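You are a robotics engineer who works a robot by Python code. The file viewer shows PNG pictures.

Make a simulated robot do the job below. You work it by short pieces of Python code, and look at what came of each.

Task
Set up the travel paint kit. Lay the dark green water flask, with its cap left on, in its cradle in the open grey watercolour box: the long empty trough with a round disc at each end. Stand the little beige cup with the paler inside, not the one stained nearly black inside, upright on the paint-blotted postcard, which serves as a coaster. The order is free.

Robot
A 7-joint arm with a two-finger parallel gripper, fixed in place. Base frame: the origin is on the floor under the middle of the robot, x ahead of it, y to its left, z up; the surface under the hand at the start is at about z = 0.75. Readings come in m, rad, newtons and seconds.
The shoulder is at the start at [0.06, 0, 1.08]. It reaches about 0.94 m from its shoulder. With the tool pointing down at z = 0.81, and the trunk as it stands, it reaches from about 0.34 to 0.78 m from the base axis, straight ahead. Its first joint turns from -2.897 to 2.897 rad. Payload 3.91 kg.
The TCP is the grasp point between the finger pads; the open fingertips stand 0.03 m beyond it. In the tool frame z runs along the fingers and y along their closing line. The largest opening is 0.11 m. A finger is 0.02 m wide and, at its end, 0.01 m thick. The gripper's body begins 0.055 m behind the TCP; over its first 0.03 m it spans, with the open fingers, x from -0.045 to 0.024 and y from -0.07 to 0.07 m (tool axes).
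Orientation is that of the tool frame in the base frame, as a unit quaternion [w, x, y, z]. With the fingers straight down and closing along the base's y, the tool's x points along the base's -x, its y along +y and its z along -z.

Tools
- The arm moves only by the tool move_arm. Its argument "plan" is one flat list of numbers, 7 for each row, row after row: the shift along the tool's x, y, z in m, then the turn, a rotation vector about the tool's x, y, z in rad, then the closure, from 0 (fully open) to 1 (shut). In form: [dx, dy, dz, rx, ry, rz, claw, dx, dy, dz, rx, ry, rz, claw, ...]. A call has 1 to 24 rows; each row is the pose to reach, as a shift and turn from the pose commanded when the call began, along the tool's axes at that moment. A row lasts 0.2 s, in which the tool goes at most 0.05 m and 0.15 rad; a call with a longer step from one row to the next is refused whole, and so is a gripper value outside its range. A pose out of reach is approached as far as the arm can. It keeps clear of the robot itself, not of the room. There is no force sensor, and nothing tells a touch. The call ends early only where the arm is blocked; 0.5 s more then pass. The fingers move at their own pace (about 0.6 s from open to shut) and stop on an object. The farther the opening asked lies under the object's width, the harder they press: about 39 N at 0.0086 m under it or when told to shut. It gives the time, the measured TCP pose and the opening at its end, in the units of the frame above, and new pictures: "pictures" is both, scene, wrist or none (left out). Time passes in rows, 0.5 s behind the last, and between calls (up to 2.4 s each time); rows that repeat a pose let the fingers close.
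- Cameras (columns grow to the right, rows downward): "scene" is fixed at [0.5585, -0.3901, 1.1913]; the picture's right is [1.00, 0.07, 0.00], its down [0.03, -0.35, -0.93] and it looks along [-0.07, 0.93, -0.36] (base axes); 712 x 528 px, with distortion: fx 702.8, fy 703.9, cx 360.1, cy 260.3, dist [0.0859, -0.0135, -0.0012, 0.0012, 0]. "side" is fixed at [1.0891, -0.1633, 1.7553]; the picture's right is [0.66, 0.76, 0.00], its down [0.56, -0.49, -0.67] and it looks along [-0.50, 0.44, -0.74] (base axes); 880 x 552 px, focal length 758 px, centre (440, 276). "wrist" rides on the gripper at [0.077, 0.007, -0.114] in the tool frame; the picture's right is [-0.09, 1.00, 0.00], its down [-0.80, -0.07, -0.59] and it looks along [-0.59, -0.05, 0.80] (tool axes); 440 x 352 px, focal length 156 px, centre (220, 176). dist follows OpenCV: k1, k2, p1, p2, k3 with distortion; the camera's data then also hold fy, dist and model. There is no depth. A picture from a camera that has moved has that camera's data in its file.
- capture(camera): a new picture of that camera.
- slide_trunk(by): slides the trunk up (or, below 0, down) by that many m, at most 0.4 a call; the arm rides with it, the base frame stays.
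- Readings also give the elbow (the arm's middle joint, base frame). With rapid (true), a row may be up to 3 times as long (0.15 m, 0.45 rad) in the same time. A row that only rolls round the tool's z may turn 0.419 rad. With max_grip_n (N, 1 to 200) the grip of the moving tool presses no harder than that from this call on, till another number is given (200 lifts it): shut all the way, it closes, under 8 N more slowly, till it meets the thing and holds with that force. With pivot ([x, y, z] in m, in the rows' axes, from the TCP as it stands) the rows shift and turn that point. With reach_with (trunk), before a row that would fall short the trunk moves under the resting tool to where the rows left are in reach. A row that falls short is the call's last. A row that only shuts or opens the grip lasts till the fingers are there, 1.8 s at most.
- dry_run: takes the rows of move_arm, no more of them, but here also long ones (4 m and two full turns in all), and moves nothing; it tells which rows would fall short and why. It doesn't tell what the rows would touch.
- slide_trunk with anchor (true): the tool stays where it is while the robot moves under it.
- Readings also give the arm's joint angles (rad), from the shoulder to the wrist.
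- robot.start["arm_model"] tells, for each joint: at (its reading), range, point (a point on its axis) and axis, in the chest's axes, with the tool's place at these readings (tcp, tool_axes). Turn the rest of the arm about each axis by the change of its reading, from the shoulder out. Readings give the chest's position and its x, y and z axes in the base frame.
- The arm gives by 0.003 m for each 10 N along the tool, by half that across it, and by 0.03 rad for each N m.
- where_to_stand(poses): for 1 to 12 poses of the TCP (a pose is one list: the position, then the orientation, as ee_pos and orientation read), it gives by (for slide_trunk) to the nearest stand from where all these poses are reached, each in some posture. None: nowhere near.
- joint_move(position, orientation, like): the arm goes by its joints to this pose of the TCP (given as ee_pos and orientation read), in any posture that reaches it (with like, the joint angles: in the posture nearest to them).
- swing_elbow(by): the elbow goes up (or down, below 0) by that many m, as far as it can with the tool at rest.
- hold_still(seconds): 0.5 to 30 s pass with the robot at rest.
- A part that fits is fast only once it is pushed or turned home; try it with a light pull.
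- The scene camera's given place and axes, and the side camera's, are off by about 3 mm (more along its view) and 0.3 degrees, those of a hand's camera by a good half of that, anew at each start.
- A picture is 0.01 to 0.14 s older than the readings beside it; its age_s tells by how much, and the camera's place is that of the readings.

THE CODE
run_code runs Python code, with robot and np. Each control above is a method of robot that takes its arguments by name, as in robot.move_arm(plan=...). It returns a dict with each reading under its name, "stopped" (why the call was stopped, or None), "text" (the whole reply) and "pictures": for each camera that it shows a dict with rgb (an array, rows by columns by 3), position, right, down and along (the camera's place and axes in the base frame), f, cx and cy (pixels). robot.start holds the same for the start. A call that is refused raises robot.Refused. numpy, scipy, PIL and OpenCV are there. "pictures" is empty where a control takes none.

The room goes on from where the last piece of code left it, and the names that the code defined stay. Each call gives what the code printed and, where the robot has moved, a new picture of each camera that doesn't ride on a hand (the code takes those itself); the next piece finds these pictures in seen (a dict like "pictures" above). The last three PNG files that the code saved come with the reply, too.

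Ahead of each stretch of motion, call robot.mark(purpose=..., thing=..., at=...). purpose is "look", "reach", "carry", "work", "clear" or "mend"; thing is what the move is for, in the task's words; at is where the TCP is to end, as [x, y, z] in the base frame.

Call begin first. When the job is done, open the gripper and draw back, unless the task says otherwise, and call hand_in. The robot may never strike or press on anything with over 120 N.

Request:
begin()

```text
The code runs in /workdir/runs/start0.
clock: 0.0
ee_pos: [0.171, 0.4838, 1.0159]
orientation: [-0.001, 0.0, 1.0, 0.0]
width: 0.1104
joint angles: [-1.264, 0.447, 0.108, 1.791, -0.059, 0.908, 1.398]
elbow: [0.116, 0.1899, 1.4073]
trunk travel left (down, up): [-0.525, 0.085]
chest position: [-0.0004, 0.0002, 1.0796]
chest axes: [[1.0, 0.0004, 0.0], [-0.0004, 1.0, -0.0003], [0.0, 0.0003, 1.0]]
at 0 s; pictures: scene, side
```

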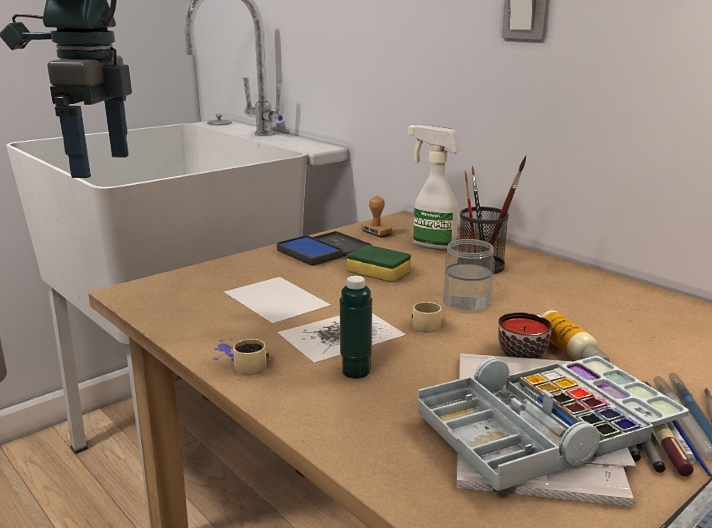

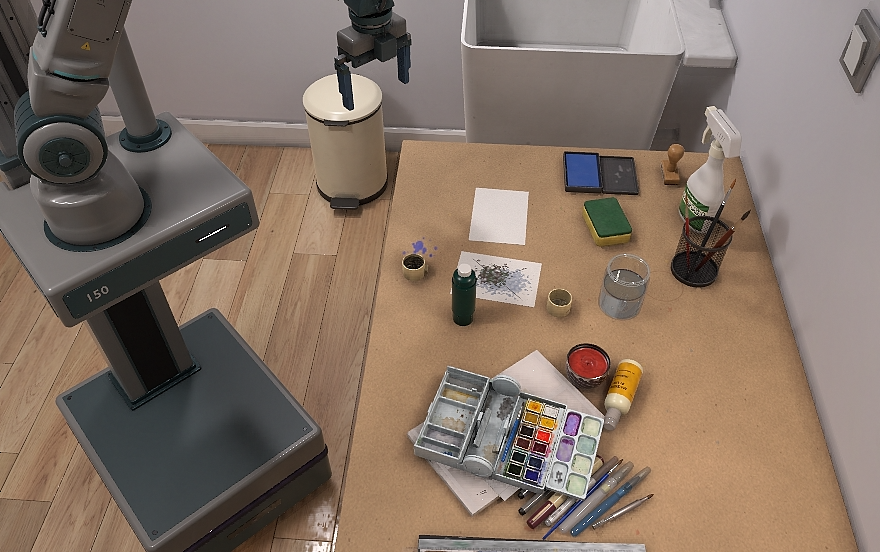

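```python
import cv2, pprint
from PIL import Image
s=robot.start
for k,v in s.items():
    if k!='pictures': print(k, v)
for k,v in s['pictures'].items():
    print(k,{a:b for a,b in v.items() if a!='rgb'})
P0=s['pictures']
def crop(p,x0,y0,x1,y1,sc,name):
    im=p['rgb'] if isinstance(p,dict) else p
    c=cv2.resize(np.ascontiguousarray(im[y0:y1,x0:x1]),None,fx=sc,fy=sc,interpolation=cv2.INTER_CUBIC)
    Image.fromarray(c).save(name)
crop(P0['scene'],400,330,712,528,4,'a.png')
crop(P0['side'],400,340,660,530,5,'b.png')
crop(P0['scene'],200,250,480,400,4,'c.png')
```

```text
stopped None
text clock: 0.0
ee_pos: [0.171, 0.4838, 1.0159]
orientation: [-0.001, 0.0, 1.0, 0.0]
width: 0.1104
joint angles: [-1.264, 0.447, 0.108, 1.791, -0.059, 0.908, 1.398]
elbow: [0.116, 0.1899, 1.4073]
trunk travel left (down, up): [-0.525, 0.085]
chest position: [-0.0004, 0.0002, 1.0796]
chest axes: [[1.0, 0.0004, 0.0], [-0.0004, 1.0, -0.0003], [0.0, 0.0003, 1.0]]
clock 0.0
ee_pos [0.171, 0.4838, 1.0159]
orientation [-0.001, 0.0, 1.0, 0.0]
width 0.1104
joint angles [-1.264, 0.447, 0.108, 1.791, -0.059, 0.908, 1.398]
elbow [0.116, 0.1899, 1.4073]
trunk travel left (down, up) [-0.525, 0.085]
chest position [-0.0004, 0.0002, 1.0796]
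chest axes [[1.0, 0.0004, 0.0], [-0.0004, 1.0, -0.0003], [0.0, 0.0003, 1.0]]
arm_model {'at': [-1.26397, 0.44611, 0.10786, 1.79158, -0.05899, 0.90705, 1.39714], 'range': [[-2.86234, 2.86234], [-1.46608, 2.05949], [-2.56563, 2.56563], [0.03491, 2.56563], [-2.86234, 2.86234], [-2.00713, 2.00713], [-3.00197, 3.00197]], 'point': [[0.06, -0.0002, -0.1599], [0.06, -0.0003, 0.0001], [0.0749, 0.0466, 0.1029], [0.1159, 0.1895, 0.3267], [0.1373, 0.2989, 0.2875], [0.1696, 0.4836, 0.1409], [0.1696, 0.4836, 0.0709]], 'axis': [[0.0, 0.0003, -1.0], [-0.9533, 0.302, 0.0001], [0.1303, 0.411, 0.9023], [-0.9771, 0.2077, 0.0465], [0.1357, 0.7761, -0.6159], [-0.9851, 0.1723, 0.0001], [0.0, 0.0003, -1.0]], 'slides': [False, False, False, False, False, False, False], 'tcp': [0.1696, 0.4837, -0.0641], 'tool_axes': [[-1.0, -0.0005, 0.0], [-0.0005, 1.0, 0.0003], [0.0, 0.0003, -1.0]]}
scene {'position': array([ 0.5585, -0.3901,  1.1913]), 'right': array([0.9973, 0.0734, 0.    ]), 'down': array([ 0.0261, -0.3545, -0.9347]), 'along': array([-0.0686,  0.9322, -0.3555]), 'f': 702.8, 'cx': 360.1, 'cy': 260.3, 'fy': 703.9, 'dist': array([ 0.0859, -0.0135, -0.0012,  0.0012,  0.    ]), 'model': 'radial', 'age_s': 0.096}
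wrist {'position': array([0.092 , 0.4908, 1.1301]), 'right': array([8.860e-02, 9.961e-01, 2.000e-04]), 'down': array([ 0.8002, -0.0713,  0.5954]), 'along': array([ 0.593 , -0.0525, -0.8034]), 'f': 155.5, 'cx': 220.0, 'cy': 176.0, 'age_s': 0.082}
side {'position': array([ 1.0891, -0.1633,  1.7553]), 'right': array([0.6551, 0.7556, 0.    ]), 'down': array([ 0.5628, -0.4879, -0.6672]), 'along': array([-0.5041,  0.437 , -0.7449]), 'f': 758.3, 'cx': 440.0, 'cy': 276.0, 'age_s': 0.1}
at 0 s; pictures: a.png, b.png, c.png
```

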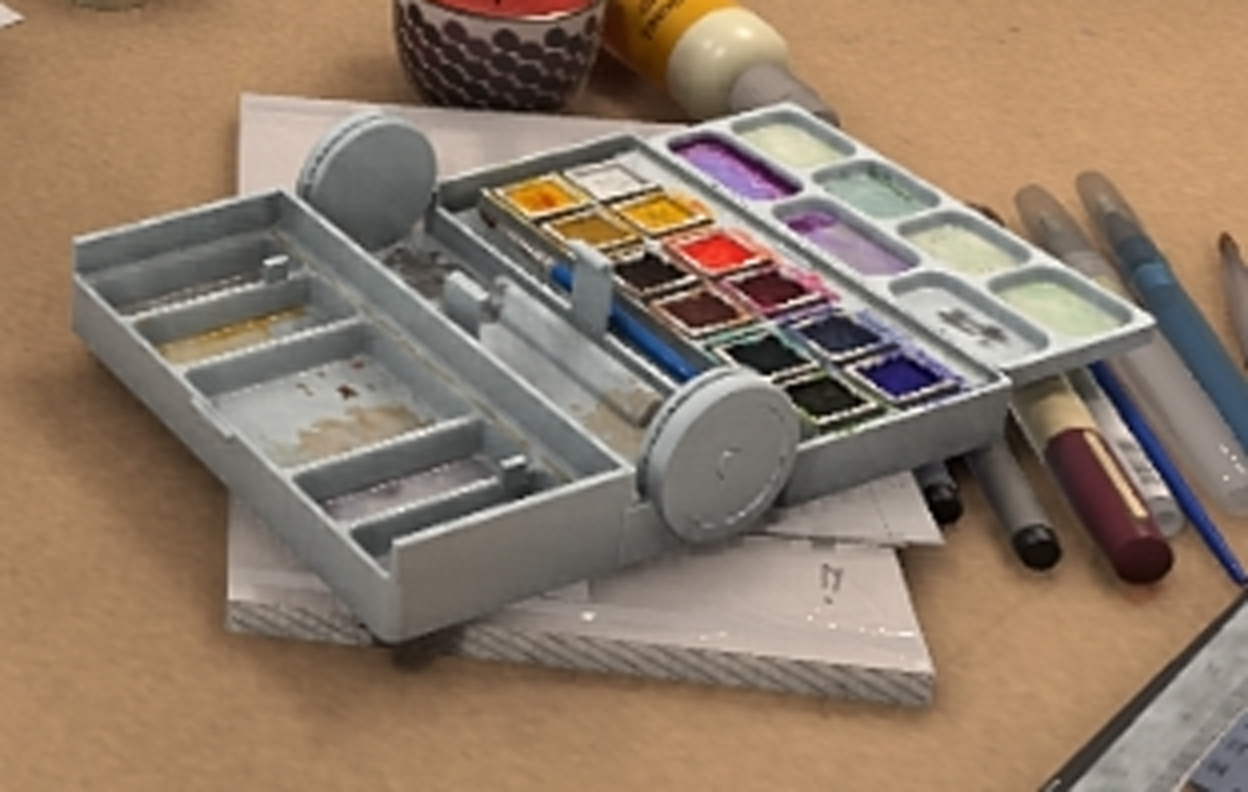

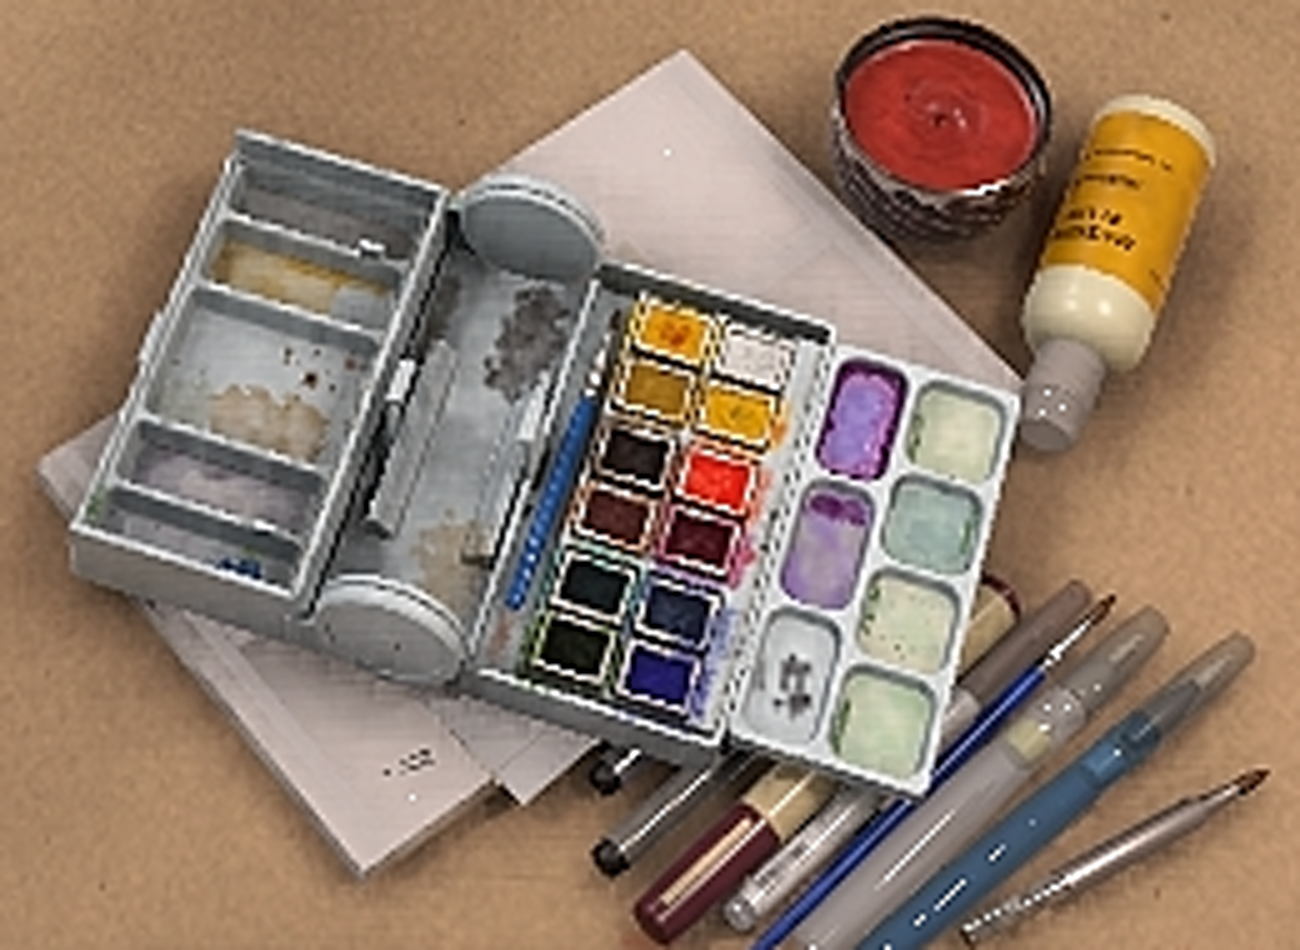

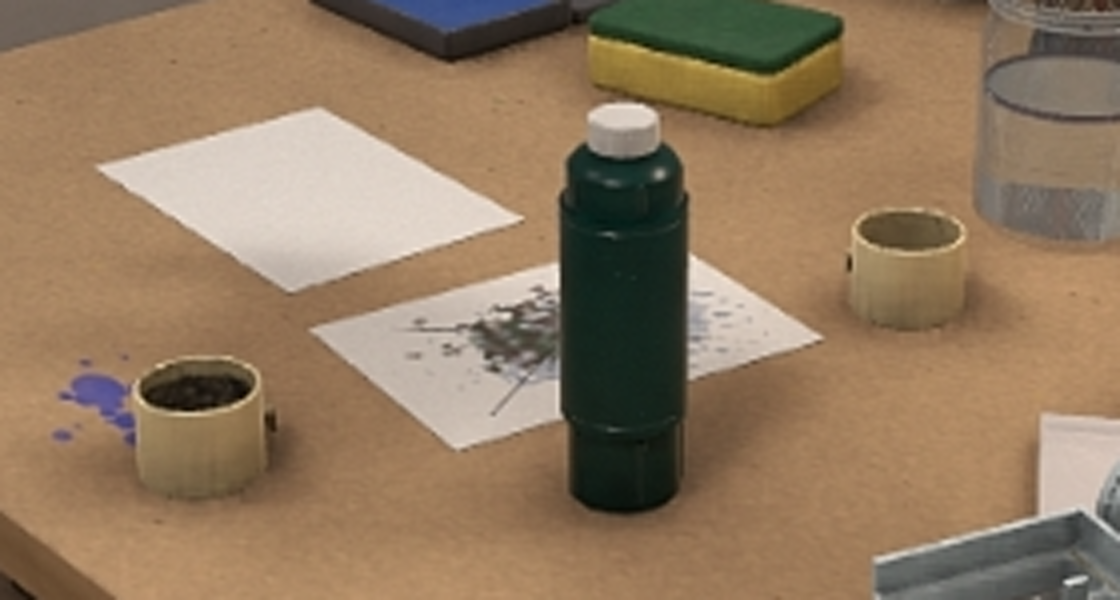

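```python
from scipy.spatial.transform import Rotation as Rot
def K(p): return np.array([[p['f'],0,p['cx']],[0,p.get('fy',p['f']),p['cy']],[0,0,1.]])
def Rm(p):
    R=np.array([p['right'],p['down'],p['along']],float)
    u,_,vt=np.linalg.svd(R); return u@vt
def ray(p,uv):
    d=p.get('dist',None)
    d=np.zeros(5) if d is None else np.array(d,float)
    n=cv2.undistortPoints(np.array([[uv]],float),K(p),d)[0,0]
    r=Rm(p).T@np.array([n[0],n[1],1.]); return np.array(p['position'],float),r/np.linalg.norm(r)
def proj(p,X):
    X=np.atleast_2d(np.array(X,float)); d=p.get('dist',None)
    d=np.zeros(5) if d is None else np.array(d,float)
    Xc=(X-p['position'])@Rm(p).T
    return cv2.projectPoints(Xc,np.zeros(3),np.zeros(3),K(p),d)[0][:,0]
def onz(p,uv,z):
    o,r=ray(p,uv); return o+r*(z-o[2])/r[2]
def tri(*obs):
    A=np.zeros((3,3));b=np.zeros(3)
    rs=[ray(p,uv) for p,uv in obs]
    for o,r in rs:
        M=np.eye(3)-np.outer(r,r);A+=M;b+=M@o
    X=np.linalg.solve(A,b)
    return X,[round(float(np.linalg.norm(np.cross(X-o,r))),4) for o,r in rs]
def gcrop(p,x0,y0,x1,y1,sc,name,step=10,pts=None):
    im=p['rgb'] if isinstance(p,dict) else p
    c=cv2.resize(np.ascontiguousarray(im[y0:y1,x0:x1]),None,fx=sc,fy=sc,interpolation=cv2.INTER_CUBIC)
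    for x in range((x0//step+1)*step,x1,step):
        X=int((x-x0+.5)*sc); cv2.line(c,(X,0),(X,8),(255,255,0),1); cv2.putText(c,str(x),(X-12,20),0,.4,(255,255,0),1)
    for y in range((y0//step+1)*step,y1,step):
        Y=int((y-y0+.5)*sc); cv2.line(c,(0,Y),(8,Y),(255,255,0),1); cv2.putText(c,str(y),(10,Y+4),0,.4,(255,255,0),1)
    if pts is not None:
        for u,v in pts: cv2.circle(c,(int((u-x0+.5)*sc),int((v-y0+.5)*sc)),1,(255,0,255),-1)
    Image.fromarray(c).save(name)
np.set_printoptions(precision=4,suppress=True)
SC,SD=P0['scene'],P0['side']
gcrop(SD,390,230,590,340,6,'a.png')
gcrop(SC,320,265,460,390,8,'b.png')
Image.fromarray(P0['wrist']['rgb']).resize((880,704)).save('c.png')
```

```text
at 0 s; pictures: a.png, b.png, c.png
```

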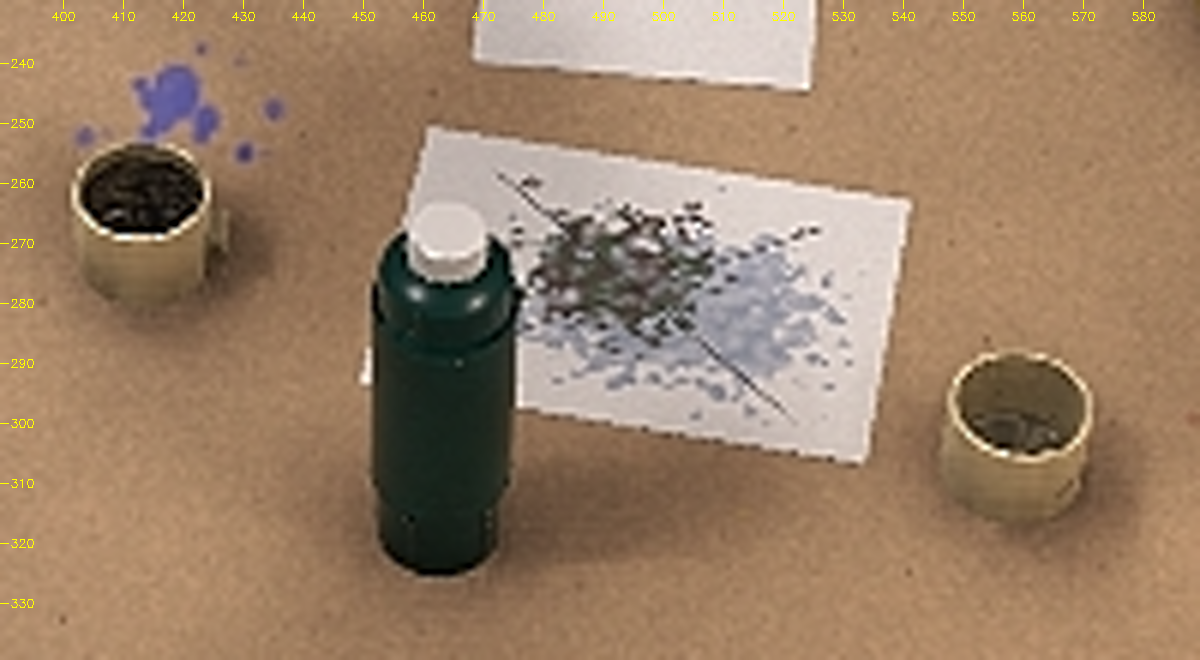

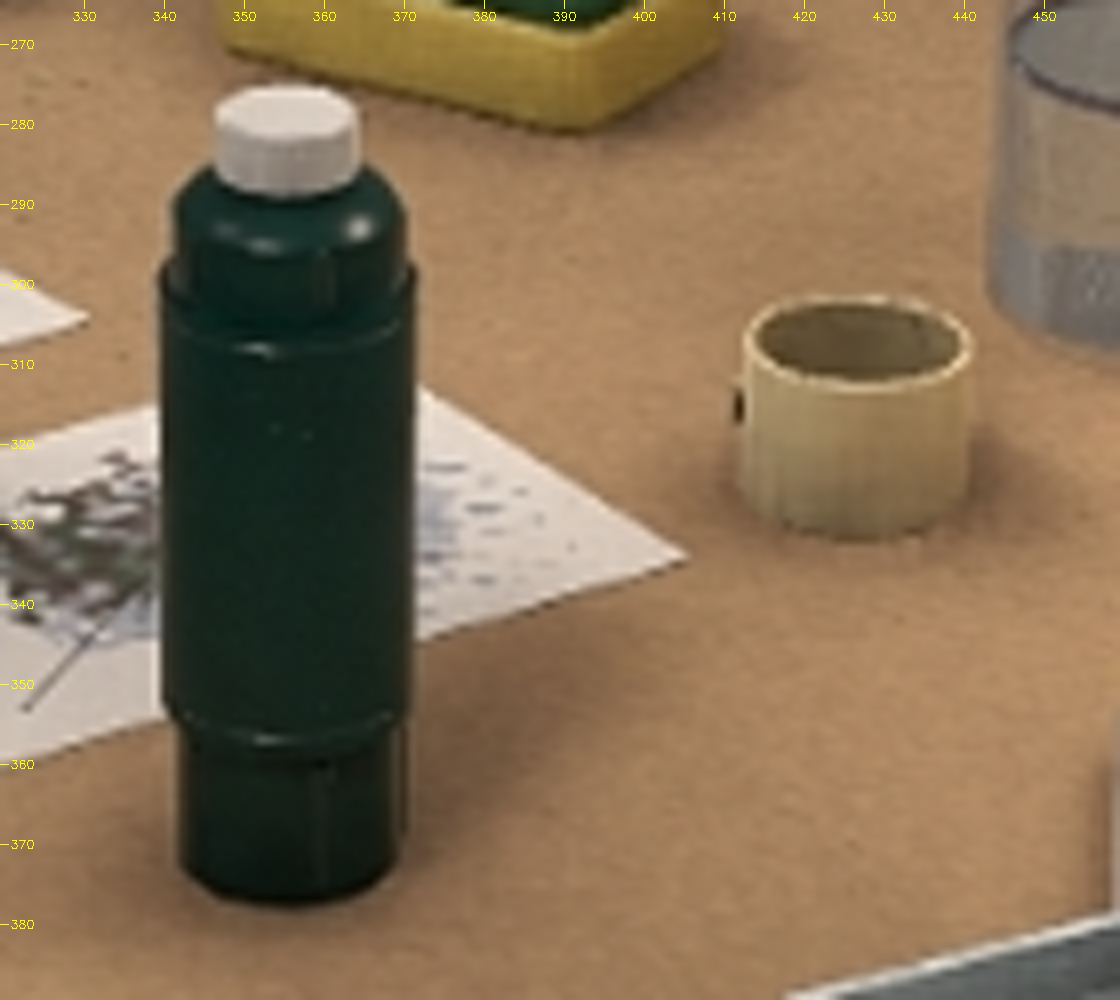

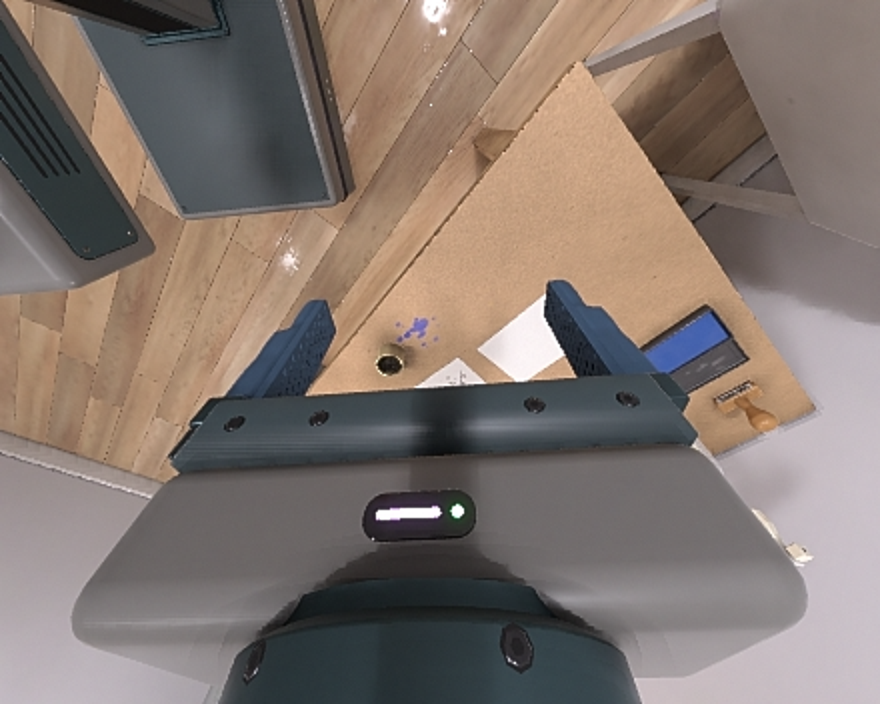

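```python
print('cap top',tri((SC,(355.3,278.6)),(SD,(464.3,267.8))))
print('cup rim',tri((SC,(426.6,307.4)),(SD,(559.3,297.3))))
print('dark rim',tri((SC,(249.2,345.6)),(SD,(413,261.2))))
print('card c1',tri((SC,(405.6,334)),(SD,(533.7,306.7))))
print('card c2',tri((SC,(277,332)),(SD,(460.7,250.4))))
print('card c3',tri((SC,(314,362)),(SD,(449.3,293.6))))
print('white c',tri((SC,(331,304.2)),(SD,(524.5,244.3))))
print('white c',tri((SC,(272.5,323)),(SD,(468.2,239.7))))
print('table c',tri((SC,(89,292)),(SD,(402.5,140.5))))
gcrop(SD,435,360,545,490,9,'a.png')
gcrop(SC,460,350,620,480,8,'b.png')
```

```text
cap top (array([0.4958, 0.4015, 0.864 ]), [0.0019, 0.0019])
cup rim (array([0.5877, 0.5411, 0.7649]), [0.0017, 0.0017])
dark rim (array([0.3583, 0.4054, 0.7653]), [0.002, 0.002])
card c1 (array([0.5583, 0.5125, 0.7354]), [0.0017, 0.0017])
card c2 (array([0.3737, 0.5074, 0.7347]), [0.0013, 0.0013])
card c3 (array([0.4394, 0.4209, 0.736 ]), [0.0019, 0.0019])
white c (array([0.4403, 0.6086, 0.7347]), [0.0014, 0.0014])
white c (array([0.3614, 0.5374, 0.7339]), [0.0015, 0.0015])
table c (array([0.0435, 0.6344, 0.7316]), [0.0023, 0.0023])
at 0 s; pictures: a.png, b.png
```

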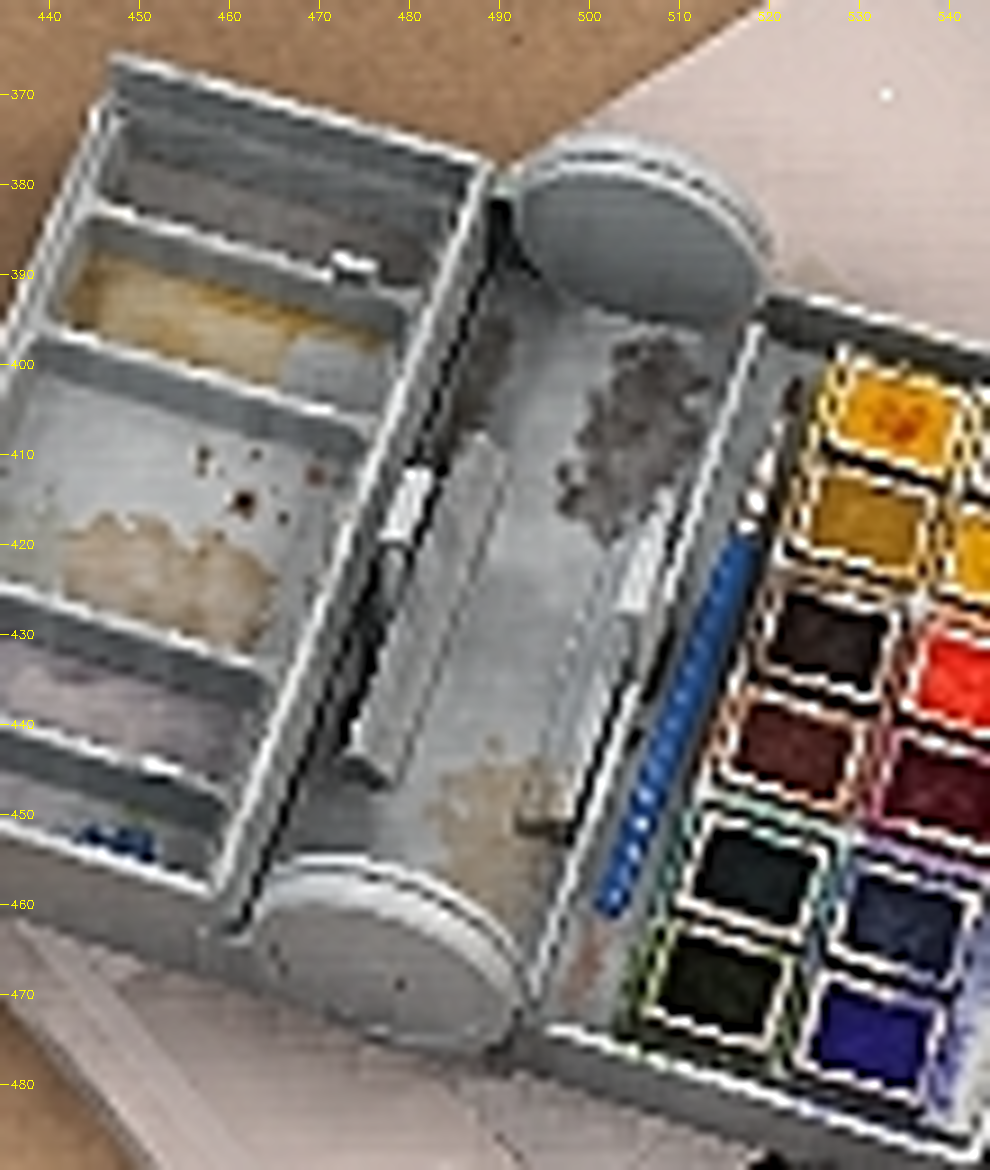

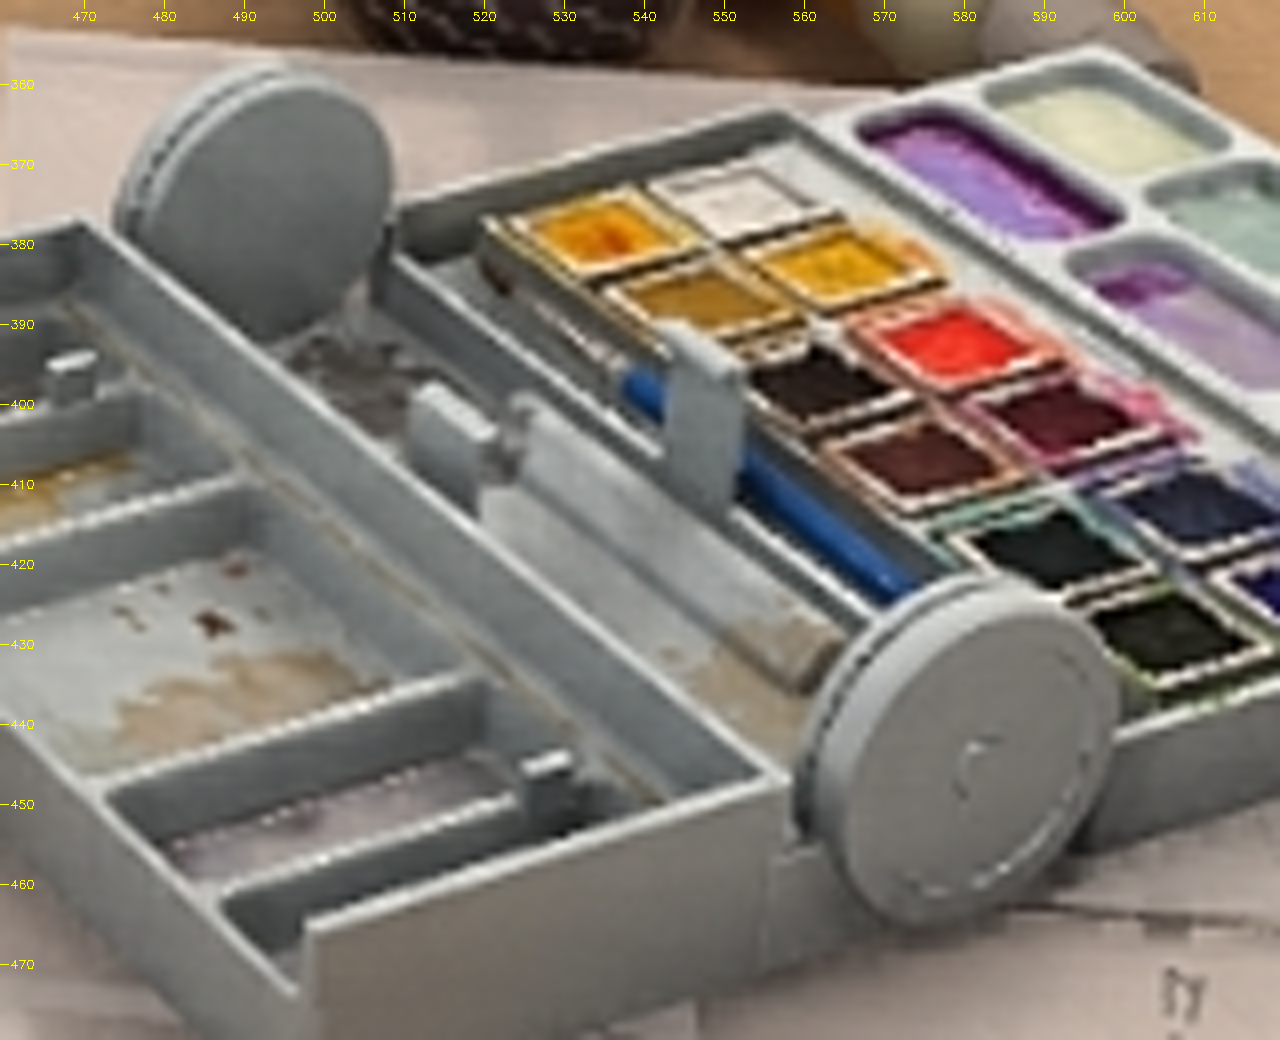

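```python
F={
'lidwall far':((469.5,377.5),(488.5,377.7)),
'lidwall near':((556.5,446.5),(459,458.7)),
'lid near outer top':((498.3,465.3),(415.3,445.5)),
'lid far outer top':((418.7,389.5),(447,365.7)),
'tabL far':((512.5,398),(481.3,411.7)),
'tabL near':((520.5,403.7),(478.3,419.3)),
'tabR far':((543,390),(507.7,417.5)),
'tabR near':((551.5,395.7),(504.5,427)),
'pan wall far':((508.5,381.5),(518.7,395.5)),
'pan far right':((557.5,363.5),(566.5,405.3)),
'pan near right':((651.5,425),(543.5,488.7)),
'near disc ctr':((581.5,445.7),(479,469)),
'railR near low':((559.5,436),(492,451)),
'peg1':((468.5,394.5),(473.5,389)),
'peg2':((528,444.8),(453,444.5)),
'red':((579,392.5),(544,436.2)),
'blue':((624,424),(531.5,475)),
'spot':((486.3,427.4),(461.6,415.2)),
}
for k,(a,b) in F.items(): print(k,tri((SC,a),(SD,b)))
```

```text
lidwall far (array([0.6331, 0.3314, 0.7741]), [0.0012, 0.0012])
lidwall near (array([0.7071, 0.2036, 0.7759]), [0.0014, 0.0014])
lid near outer top (array([0.6485, 0.171 , 0.7741]), [0.0021, 0.0021])
lid far outer top (array([0.5746, 0.2968, 0.776 ]), [0.0015, 0.0015])
tabL far (array([0.6742, 0.2774, 0.7826]), [0.0011, 0.0011])
tabL near (array([0.6809, 0.2649, 0.7836]), [0.0014, 0.0014])
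tabR far (array([0.7084, 0.299 , 0.7825]), [0.0005, 0.0005])
tabR near (array([0.7159, 0.2848, 0.7833]), [0.0008, 0.0008])
pan wall far (array([0.6808, 0.3514, 0.7593]), [0.0013, 0.0013])
pan far right (array([0.7436, 0.3909, 0.7647]), [0.0008, 0.0008])
pan near right (array([0.8153, 0.266 , 0.7653]), [0.0012, 0.0012])
near disc ctr (array([0.7346, 0.2174, 0.7685]), [0.0018, 0.0018])
railR near low (array([0.7214, 0.2567, 0.7527]), [0.0005, 0.0005])
peg1 (array([0.6304, 0.3024, 0.7689]), [0.0016, 0.0016])
peg2 (array([0.6819, 0.2147, 0.7687]), [0.001, 0.001])
red (array([0.7565, 0.3284, 0.7623]), [0.0016, 0.0016])
blue (array([0.789 , 0.2692, 0.7628]), [0.001, 0.001])
spot (array([0.6468, 0.2635, 0.7536]), [0.0011, 0.0011])
at 0 s; pictures: none, as the robot has not moved
```

```python
def pose(r):
    q=r['orientation']; return np.array(r['ee_pos'],float),Rot.from_quat([q[1],q[2],q[3],q[0]]).as_matrix()
def tips(r,w=None):
    p,R=pose(r); w=r['width'] if w is None else w
    L=[]
    for sy in(-1,1):
        for x in(-.01,.01):
            for t in (0,.01):
                L.append(p+R@np.array([x,sy*(w/2+t),.03]))
    return np.array(L)
T=tips(s)
gcrop(SC,0,0,160,190,6,'a.png',pts=proj(SC,T))
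gcrop(SD,320,0,430,120,9,'b.png',pts=proj(SD,T))
W0=P0['wrist']
gcrop(W0,120,20,420,230,4,'c.png',step=20,pts=proj(W0,T))
print(proj(SC,T),proj(SD,T),proj(W0,T))
```

```text
[[ 99.1394 170.8555]
 [ 95.6182 172.8193]
 [ 82.7651 170.4007]
 [ 79.058  172.3573]
 [133.3568 151.7117]
 [136.0893 150.1781]
 [118.7809 151.3274]
 [121.6564 149.7995]] [[353.1768 107.4815]
 [348.4237 109.7873]
 [346.2046 102.2018]
 [341.4648 104.4719]
 [403.5875  83.0266]
 [407.9747  80.8983]
 [396.4889  78.1183]
 [400.8664  76.0217]] [[171.0472 166.7205]
 [162.2128 167.3918]
 [165.6865 150.4981]
 [156.2151 151.2723]
 [272.2944 159.0262]
 [281.8158 158.3026]
 [274.5416 141.6   ]
 [284.8076 140.7609]]
at 0 s; pictures: a.png, b.png, c.png
```

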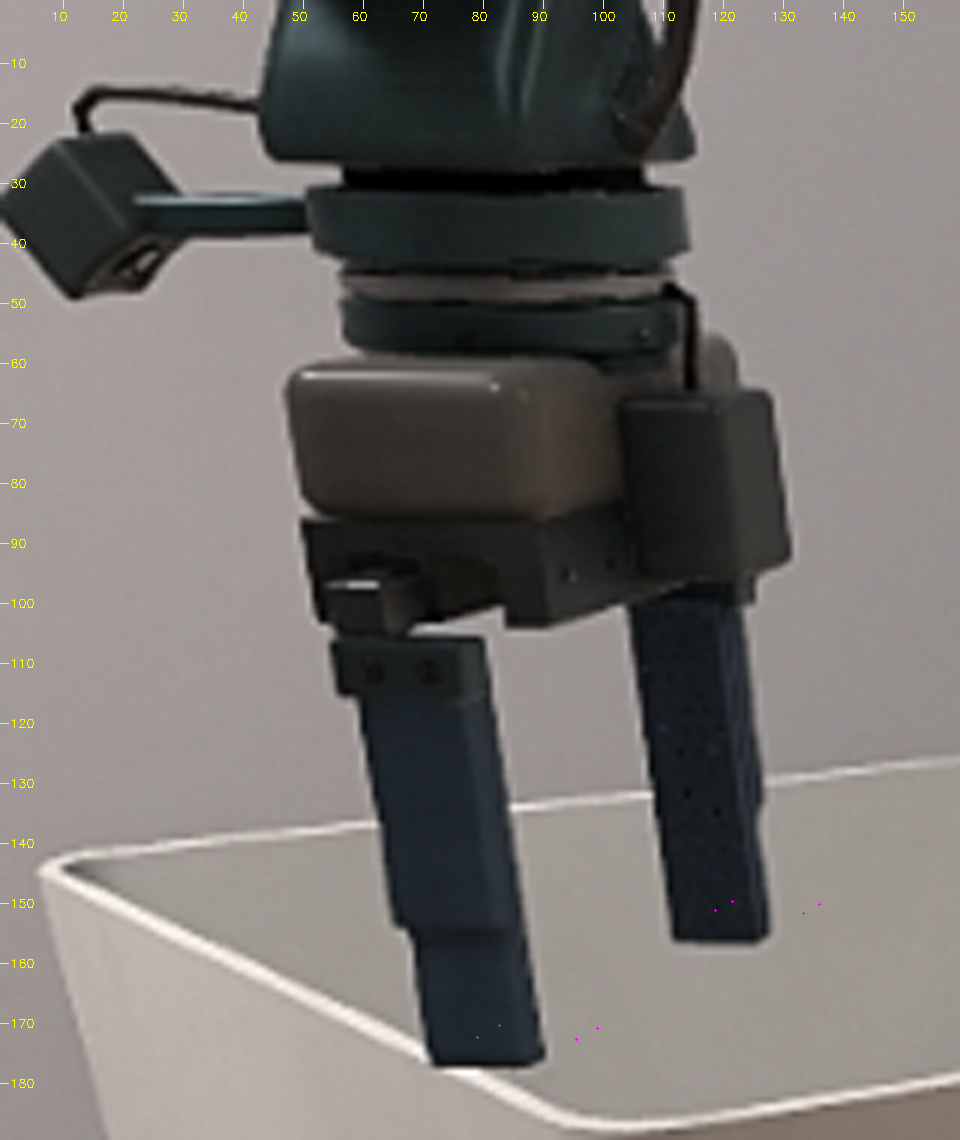

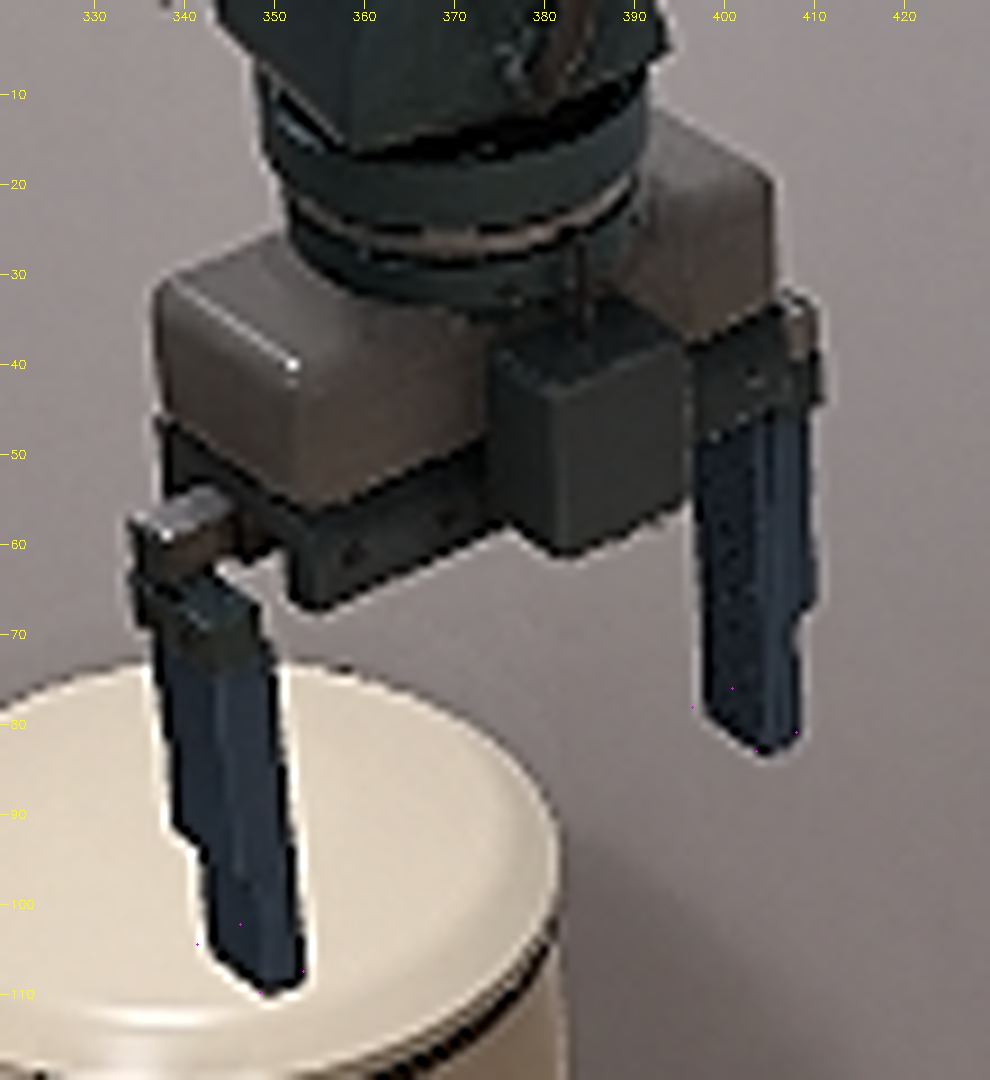

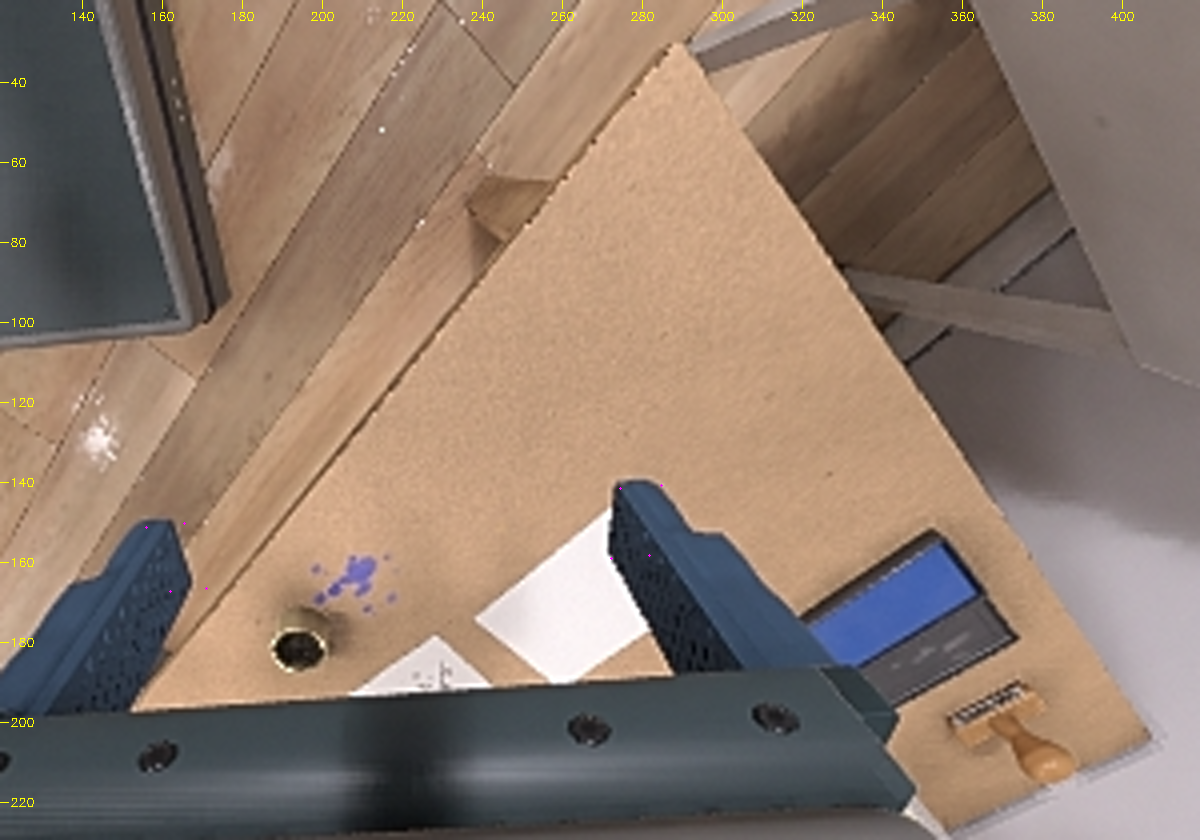

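```python
def avg(cam,n=6):
    ps=[robot.capture(camera=cam)['pictures'][cam] for i in range(n)]
    p=dict(ps[-1]); p['rgb']=np.mean([q['rgb'].astype(float) for q in ps],0).round().astype(np.uint8); return p
SC=avg('scene');SD=avg('side');W0=avg('wrist')
print(robot.capture(camera='wrist')['text'])
gcrop(SC,200,225,380,385,7,'a.png')
gcrop(SD,390,130,650,290,5,'b.png')
gcrop(W0,175,135,385,205,6,'c.png')
```

```text
taken
at 0 s; pictures: a.png, b.png, c.png
```

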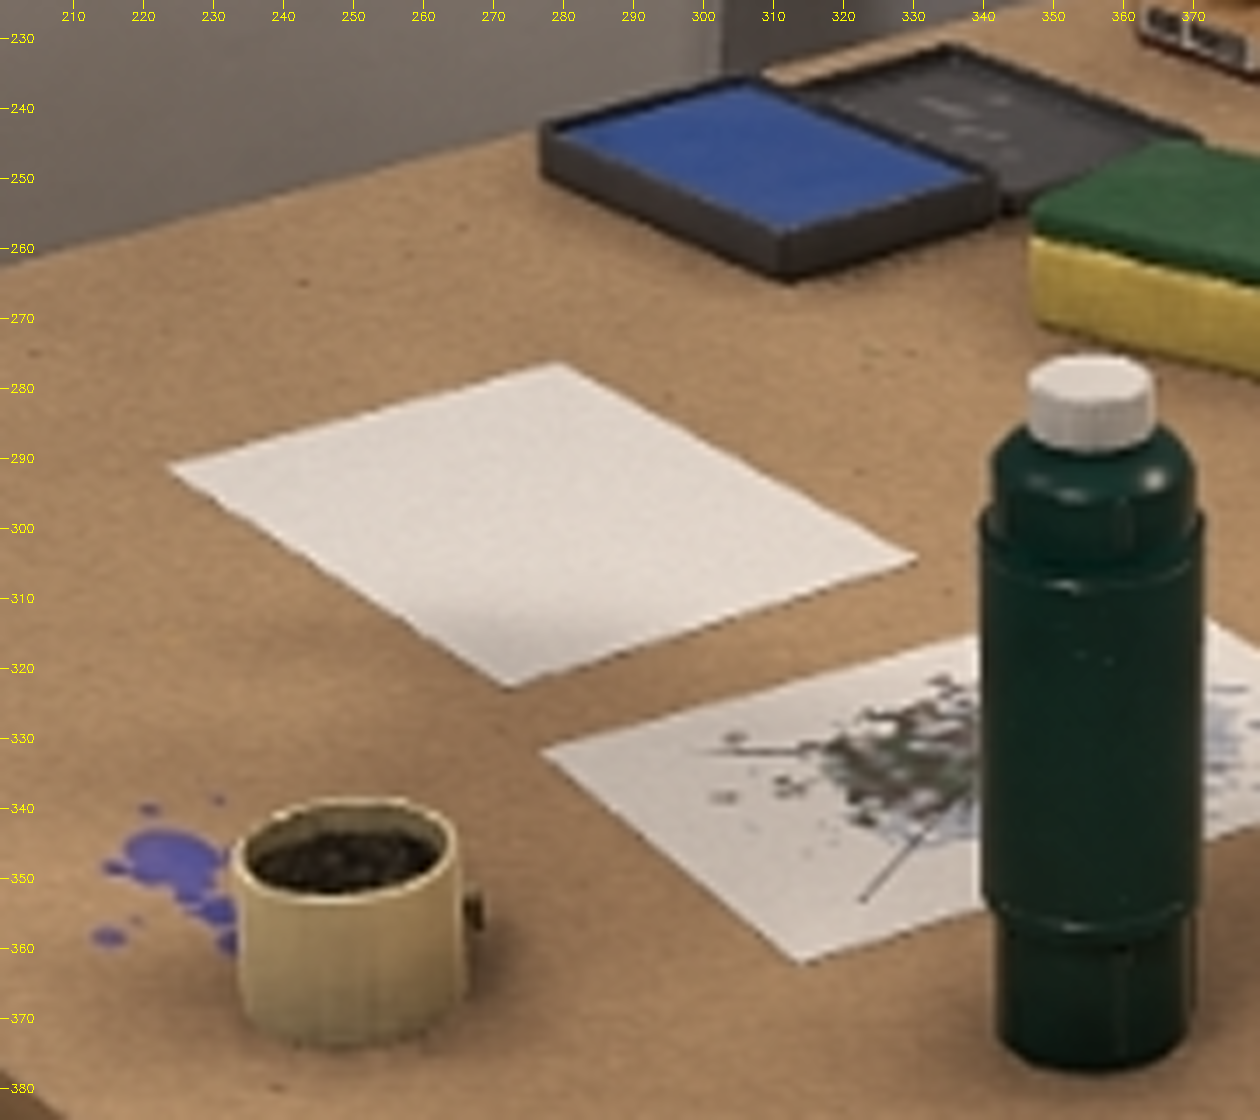

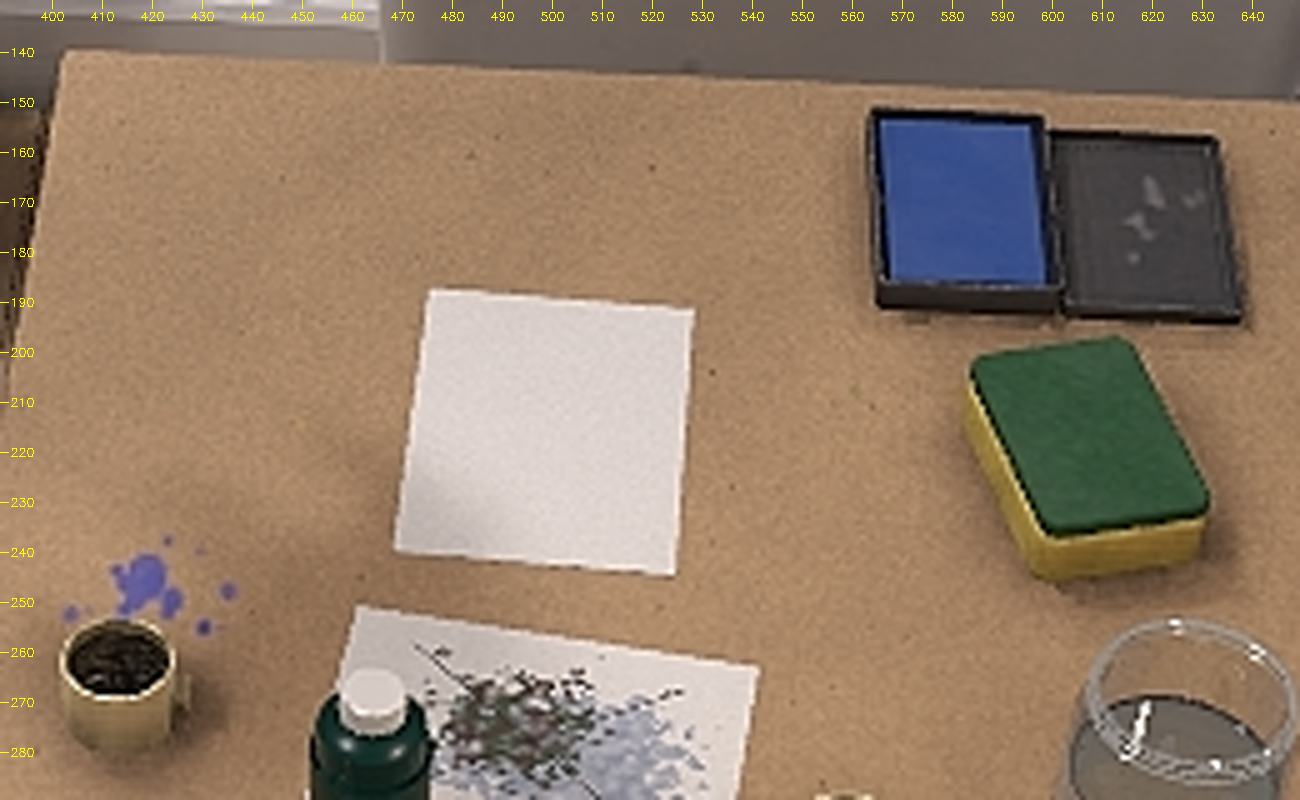

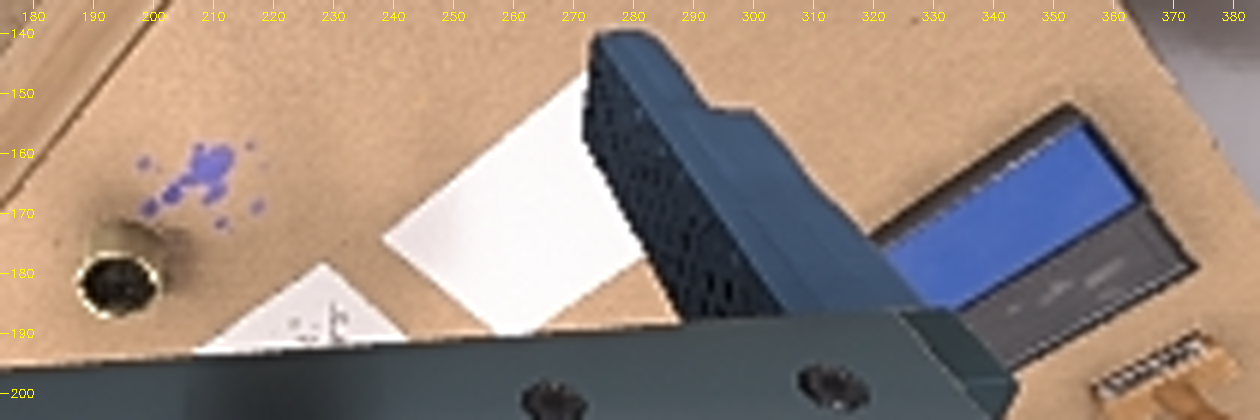

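```python
from scipy.optimize import least_squares
def px(x0,y0,sc,X,Y): return (x0+X/sc-.5,y0+Y/sc-.5)
a=lambda X,Y:px(200,225,7,X,Y); b=lambda X,Y:px(390,130,5,X,Y); c=lambda X,Y:px(175,135,6,X,Y)
# views: name -> (camera, picture, reading)
V={'sc':('scene',SC,None),'sd':('side',SD,None),'w0':('wrist',W0,s)}
OBS={ # name: (on table?, {view:uv})
'wp1':(1,{'sc':a(164,467),'sd':b(429,289)}),
'wp2':(1,{'sc':a(558,360),'sd':b(695,310)}),
'wp3':(1,{'sc':a(920,557),'sd':b(675,575)}),
'wp4':(1,{'sc':a(510,689),'sd':b(394,550),'w0':c(381,238)}),
'c2':(1,{'sc':a(539,751),'sd':b(357,605),'w0':c(324,262)}),
'c3':(1,{'sc':a(801,966),'sd':(449.2,293.6)}),
'c1':(1,{'sc':(405.6,334),'sd':(533.7,306.7)}),
'dot1':(1,{'sc':a(109,937),'sd':b(71,613),'w0':c(145,163)}),
'dot2':(1,{'sc':a(149,810),'sd':b(168,541),'w0':c(250,146)}),
'dot3':(1,{'sd':b(228,591),'w0':c(257,207)}),
'dot4':(1,{'sd':b(204,627),'w0':c(222,223)}),
'speck':(1,{'sc':a(303,283),'sd':b(653,168)}),
'ink1':(0,{'sc':a(552,131),'sd':b(880,119),'w0':c(1084,124)}),
'ink2':(0,{'sc':a(745,82),'sd':b(1038,125),'w0':c(1137,201)}),
'ink3':(0,{'sc':a(781,229),'sd':b(889,279)}),
'ink4':(0,{'sc':a(976,175),'sd':b(1048,284)}),
'dark':(0,{'sc':a(345,848),'sd':b(118,659),'w0':c(119,285)}),
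'cap':(0,{'sc':(355.3,278.6),'sd':(464.3,267.8)}),
'cup':(0,{'sc':(426.6,307.4),'sd':(559.3,297.3)}),
}
for k in ['lidwall far','lidwall near','lid far outer top','tabL far','tabL near','pan far right','pan near right','peg1','peg2','red','blue','spot']:
    OBS[k]=(0,{'sc':F[k][0],'sd':F[k][1]})
# finger corners: (view, reading, x sign, y sign, outer?, uv)
FO=[('sc',s,1,-1,1,(71.3,177)),('sc',s,-1,-1,1,(88,177.3)),('sc',s,-1,-1,0,(90.3,175.7)),('sc',s,1,1,0,(111.7,156)),('sc',s,-1,1,0,(125.8,156.5)),('sc',s,-1,1,1,(127.7,155)),
('sd',s,1,-1,1,(342.5,104.8)),('sd',s,-1,-1,1,(349.3,110.3)),('sd',s,-1,-1,0,(353.7,108)),('sd',s,1,1,0,(397.5,78.3)),('sd',s,-1,1,0,(404.3,83.6)),('sd',s,-1,1,1,(408.7,81.5)),
('w0',s,1,-1,0,(161.7,149.3)),('w0',s,1,-1,1,(153,150)),('w0',s,-1,-1,0,(167.3,165.5)),('w0',s,1,1,0,(273.3,139.8)),('w0',s,1,1,1,(283,139.2)),('w0',s,-1,1,0,(271.3,157.5))]
def adj(p,d):
    R=Rm(p); q=dict(p); q['position']=np.array(p['position'])+R.T@d[:3]
    R2=Rot.from_rotvec(d[3:]).as_matrix()@R; q['right'],q['down'],q['along']=R2; return q
CI={'scene':0,'side':1,'wrist':2}
def BA(verbose=True):
    global D,PT,ZT,FG,DV
    names=list(OBS); wv=[v for v in V if V[v][0]=='wrist']
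    X0=[tri(*[(V[v][1],uv) for v,uv in OBS[n][1].items()])[0] for n in names]
    x0=np.r_[np.zeros(18),.737,.01,.01,.03,np.zeros(6*len(wv)),np.ravel(X0)]
    o=22+6*len(wv)
    def res(x,rep=False):
        C={v:adj(V[v][1],x[6*CI[V[v][0]]:][:6]) for v in V}
        C0=dict(C)
        for i,v in enumerate(wv): C[v]=adj(C[v],x[22+6*i:][:6])
        r=[x[:6]/[.003,.003,.006,.004,.004,.004],x[6:12]/[.003,.003,.006,.004,.004,.004],x[12:18]/[.0017,.0017,.003,.0025,.0025,.0025],(x[19:22]-[.01,.01,.03])/.0008]
        r.append(x[22:o]/np.tile([.0006]*3+[.002]*3,len(wv)))
        X=x[o:].reshape(-1,3)
        for v in V:
            idx=[i for i,n in enumerate(names) if v in OBS[n][1]]
            if not idx: continue
            e=proj(C[v],X[idx])-np.array([OBS[names[i]][1][v] for i in idx]); r.append(e.ravel()/.45)
            if rep:
                for i,ee in zip(idx,e):
                    if np.abs(ee).max()>.8: print('  big',v,names[i],ee)
        r.append(np.array([(X[i,2]-x[18])/.0004 for i,n in enumerate(names) if OBS[n][0]]))
        for v,rd,sx,sy,ou,uv in FO:
            p,R=pose(rd); e=proj(C0[v],p+R@[sx*x[19],sy*(rd['width']/2+ou*x[20]),x[21]])[0]-uv; r.append(e/.8)
            if rep and np.abs(e).max()>.8: print('  finger',v,sx,sy,ou,e)
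        return np.concatenate(r)
    so=least_squares(res,x0,x_scale=.001,loss='soft_l1',f_scale=2)
    x=so.x; D={k:x[6*i:6*i+6] for k,i in CI.items()}; ZT=x[18]; FG=x[19:22]; PT=dict(zip(names,x[o:].reshape(-1,3)))
    DV={v:x[22+6*i:][:6] for i,v in enumerate(wv)}
    if verbose:
        res(x,True); print('cost',so.cost,D,'table',ZT,'finger',FG)
BA()
for k,v in PT.items(): print(k,v)
```

```text
cost 13.242109011448406 {'scene': array([ 0.0016, -0.0013,  0.0019, -0.0052, -0.0076, -0.0015]), 'side': array([ 0.0005,  0.    ,  0.0012, -0.0007,  0.0023, -0.0021]), 'wrist': array([ 0.0022,  0.0009,  0.0034,  0.0005, -0.002 , -0.0003])} table 0.7503781156565006 finger [0.0097 0.0095 0.03  ]
wp1 [0.2735 0.6332 0.7504]
wp2 [0.3517 0.704  0.7504]
wp3 [0.4505 0.594  0.7505]
wp4 [0.3728 0.524  0.7503]
c2 [0.3843 0.495  0.7504]
c3 [0.4481 0.4103 0.7504]
c1 [0.5656 0.5    0.7504]
dot1 [0.3184 0.4136 0.7503]
dot2 [0.3132 0.4642 0.7504]
dot3 [0.3478 0.4641 0.7504]
dot4 [0.3558 0.4458 0.7504]
speck [0.2788 0.7528 0.7503]
ink1 [0.3278 0.8348 0.7628]
ink2 [0.3735 0.8791 0.7628]
ink3 [0.3984 0.7632 0.7634]
ink4 [0.4429 0.8068 0.7639]
dark [0.3681 0.3959 0.7792]
cap [0.5032 0.3923 0.8755]
cup [0.5946 0.528  0.7794]
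lidwall far [0.6379 0.3229 0.7866]
lidwall near [0.7099 0.1976 0.7871]
lid far outer top [0.5802 0.289  0.7885]
tabL far [0.678  0.27   0.7943]
tabL near [0.6846 0.2579 0.7952]
pan far right [0.7471 0.3811 0.7775]
pan near right [0.817  0.2588 0.7768]
peg1 [0.635  0.2945 0.7814]
peg2 [0.6853 0.2083 0.7803]
red [0.7594 0.3201 0.7746]
blue [0.7911 0.2619 0.7744]
spot [0.651  0.2562 0.766 ]
at 0 s; pictures: none, as the robot has not moved
```

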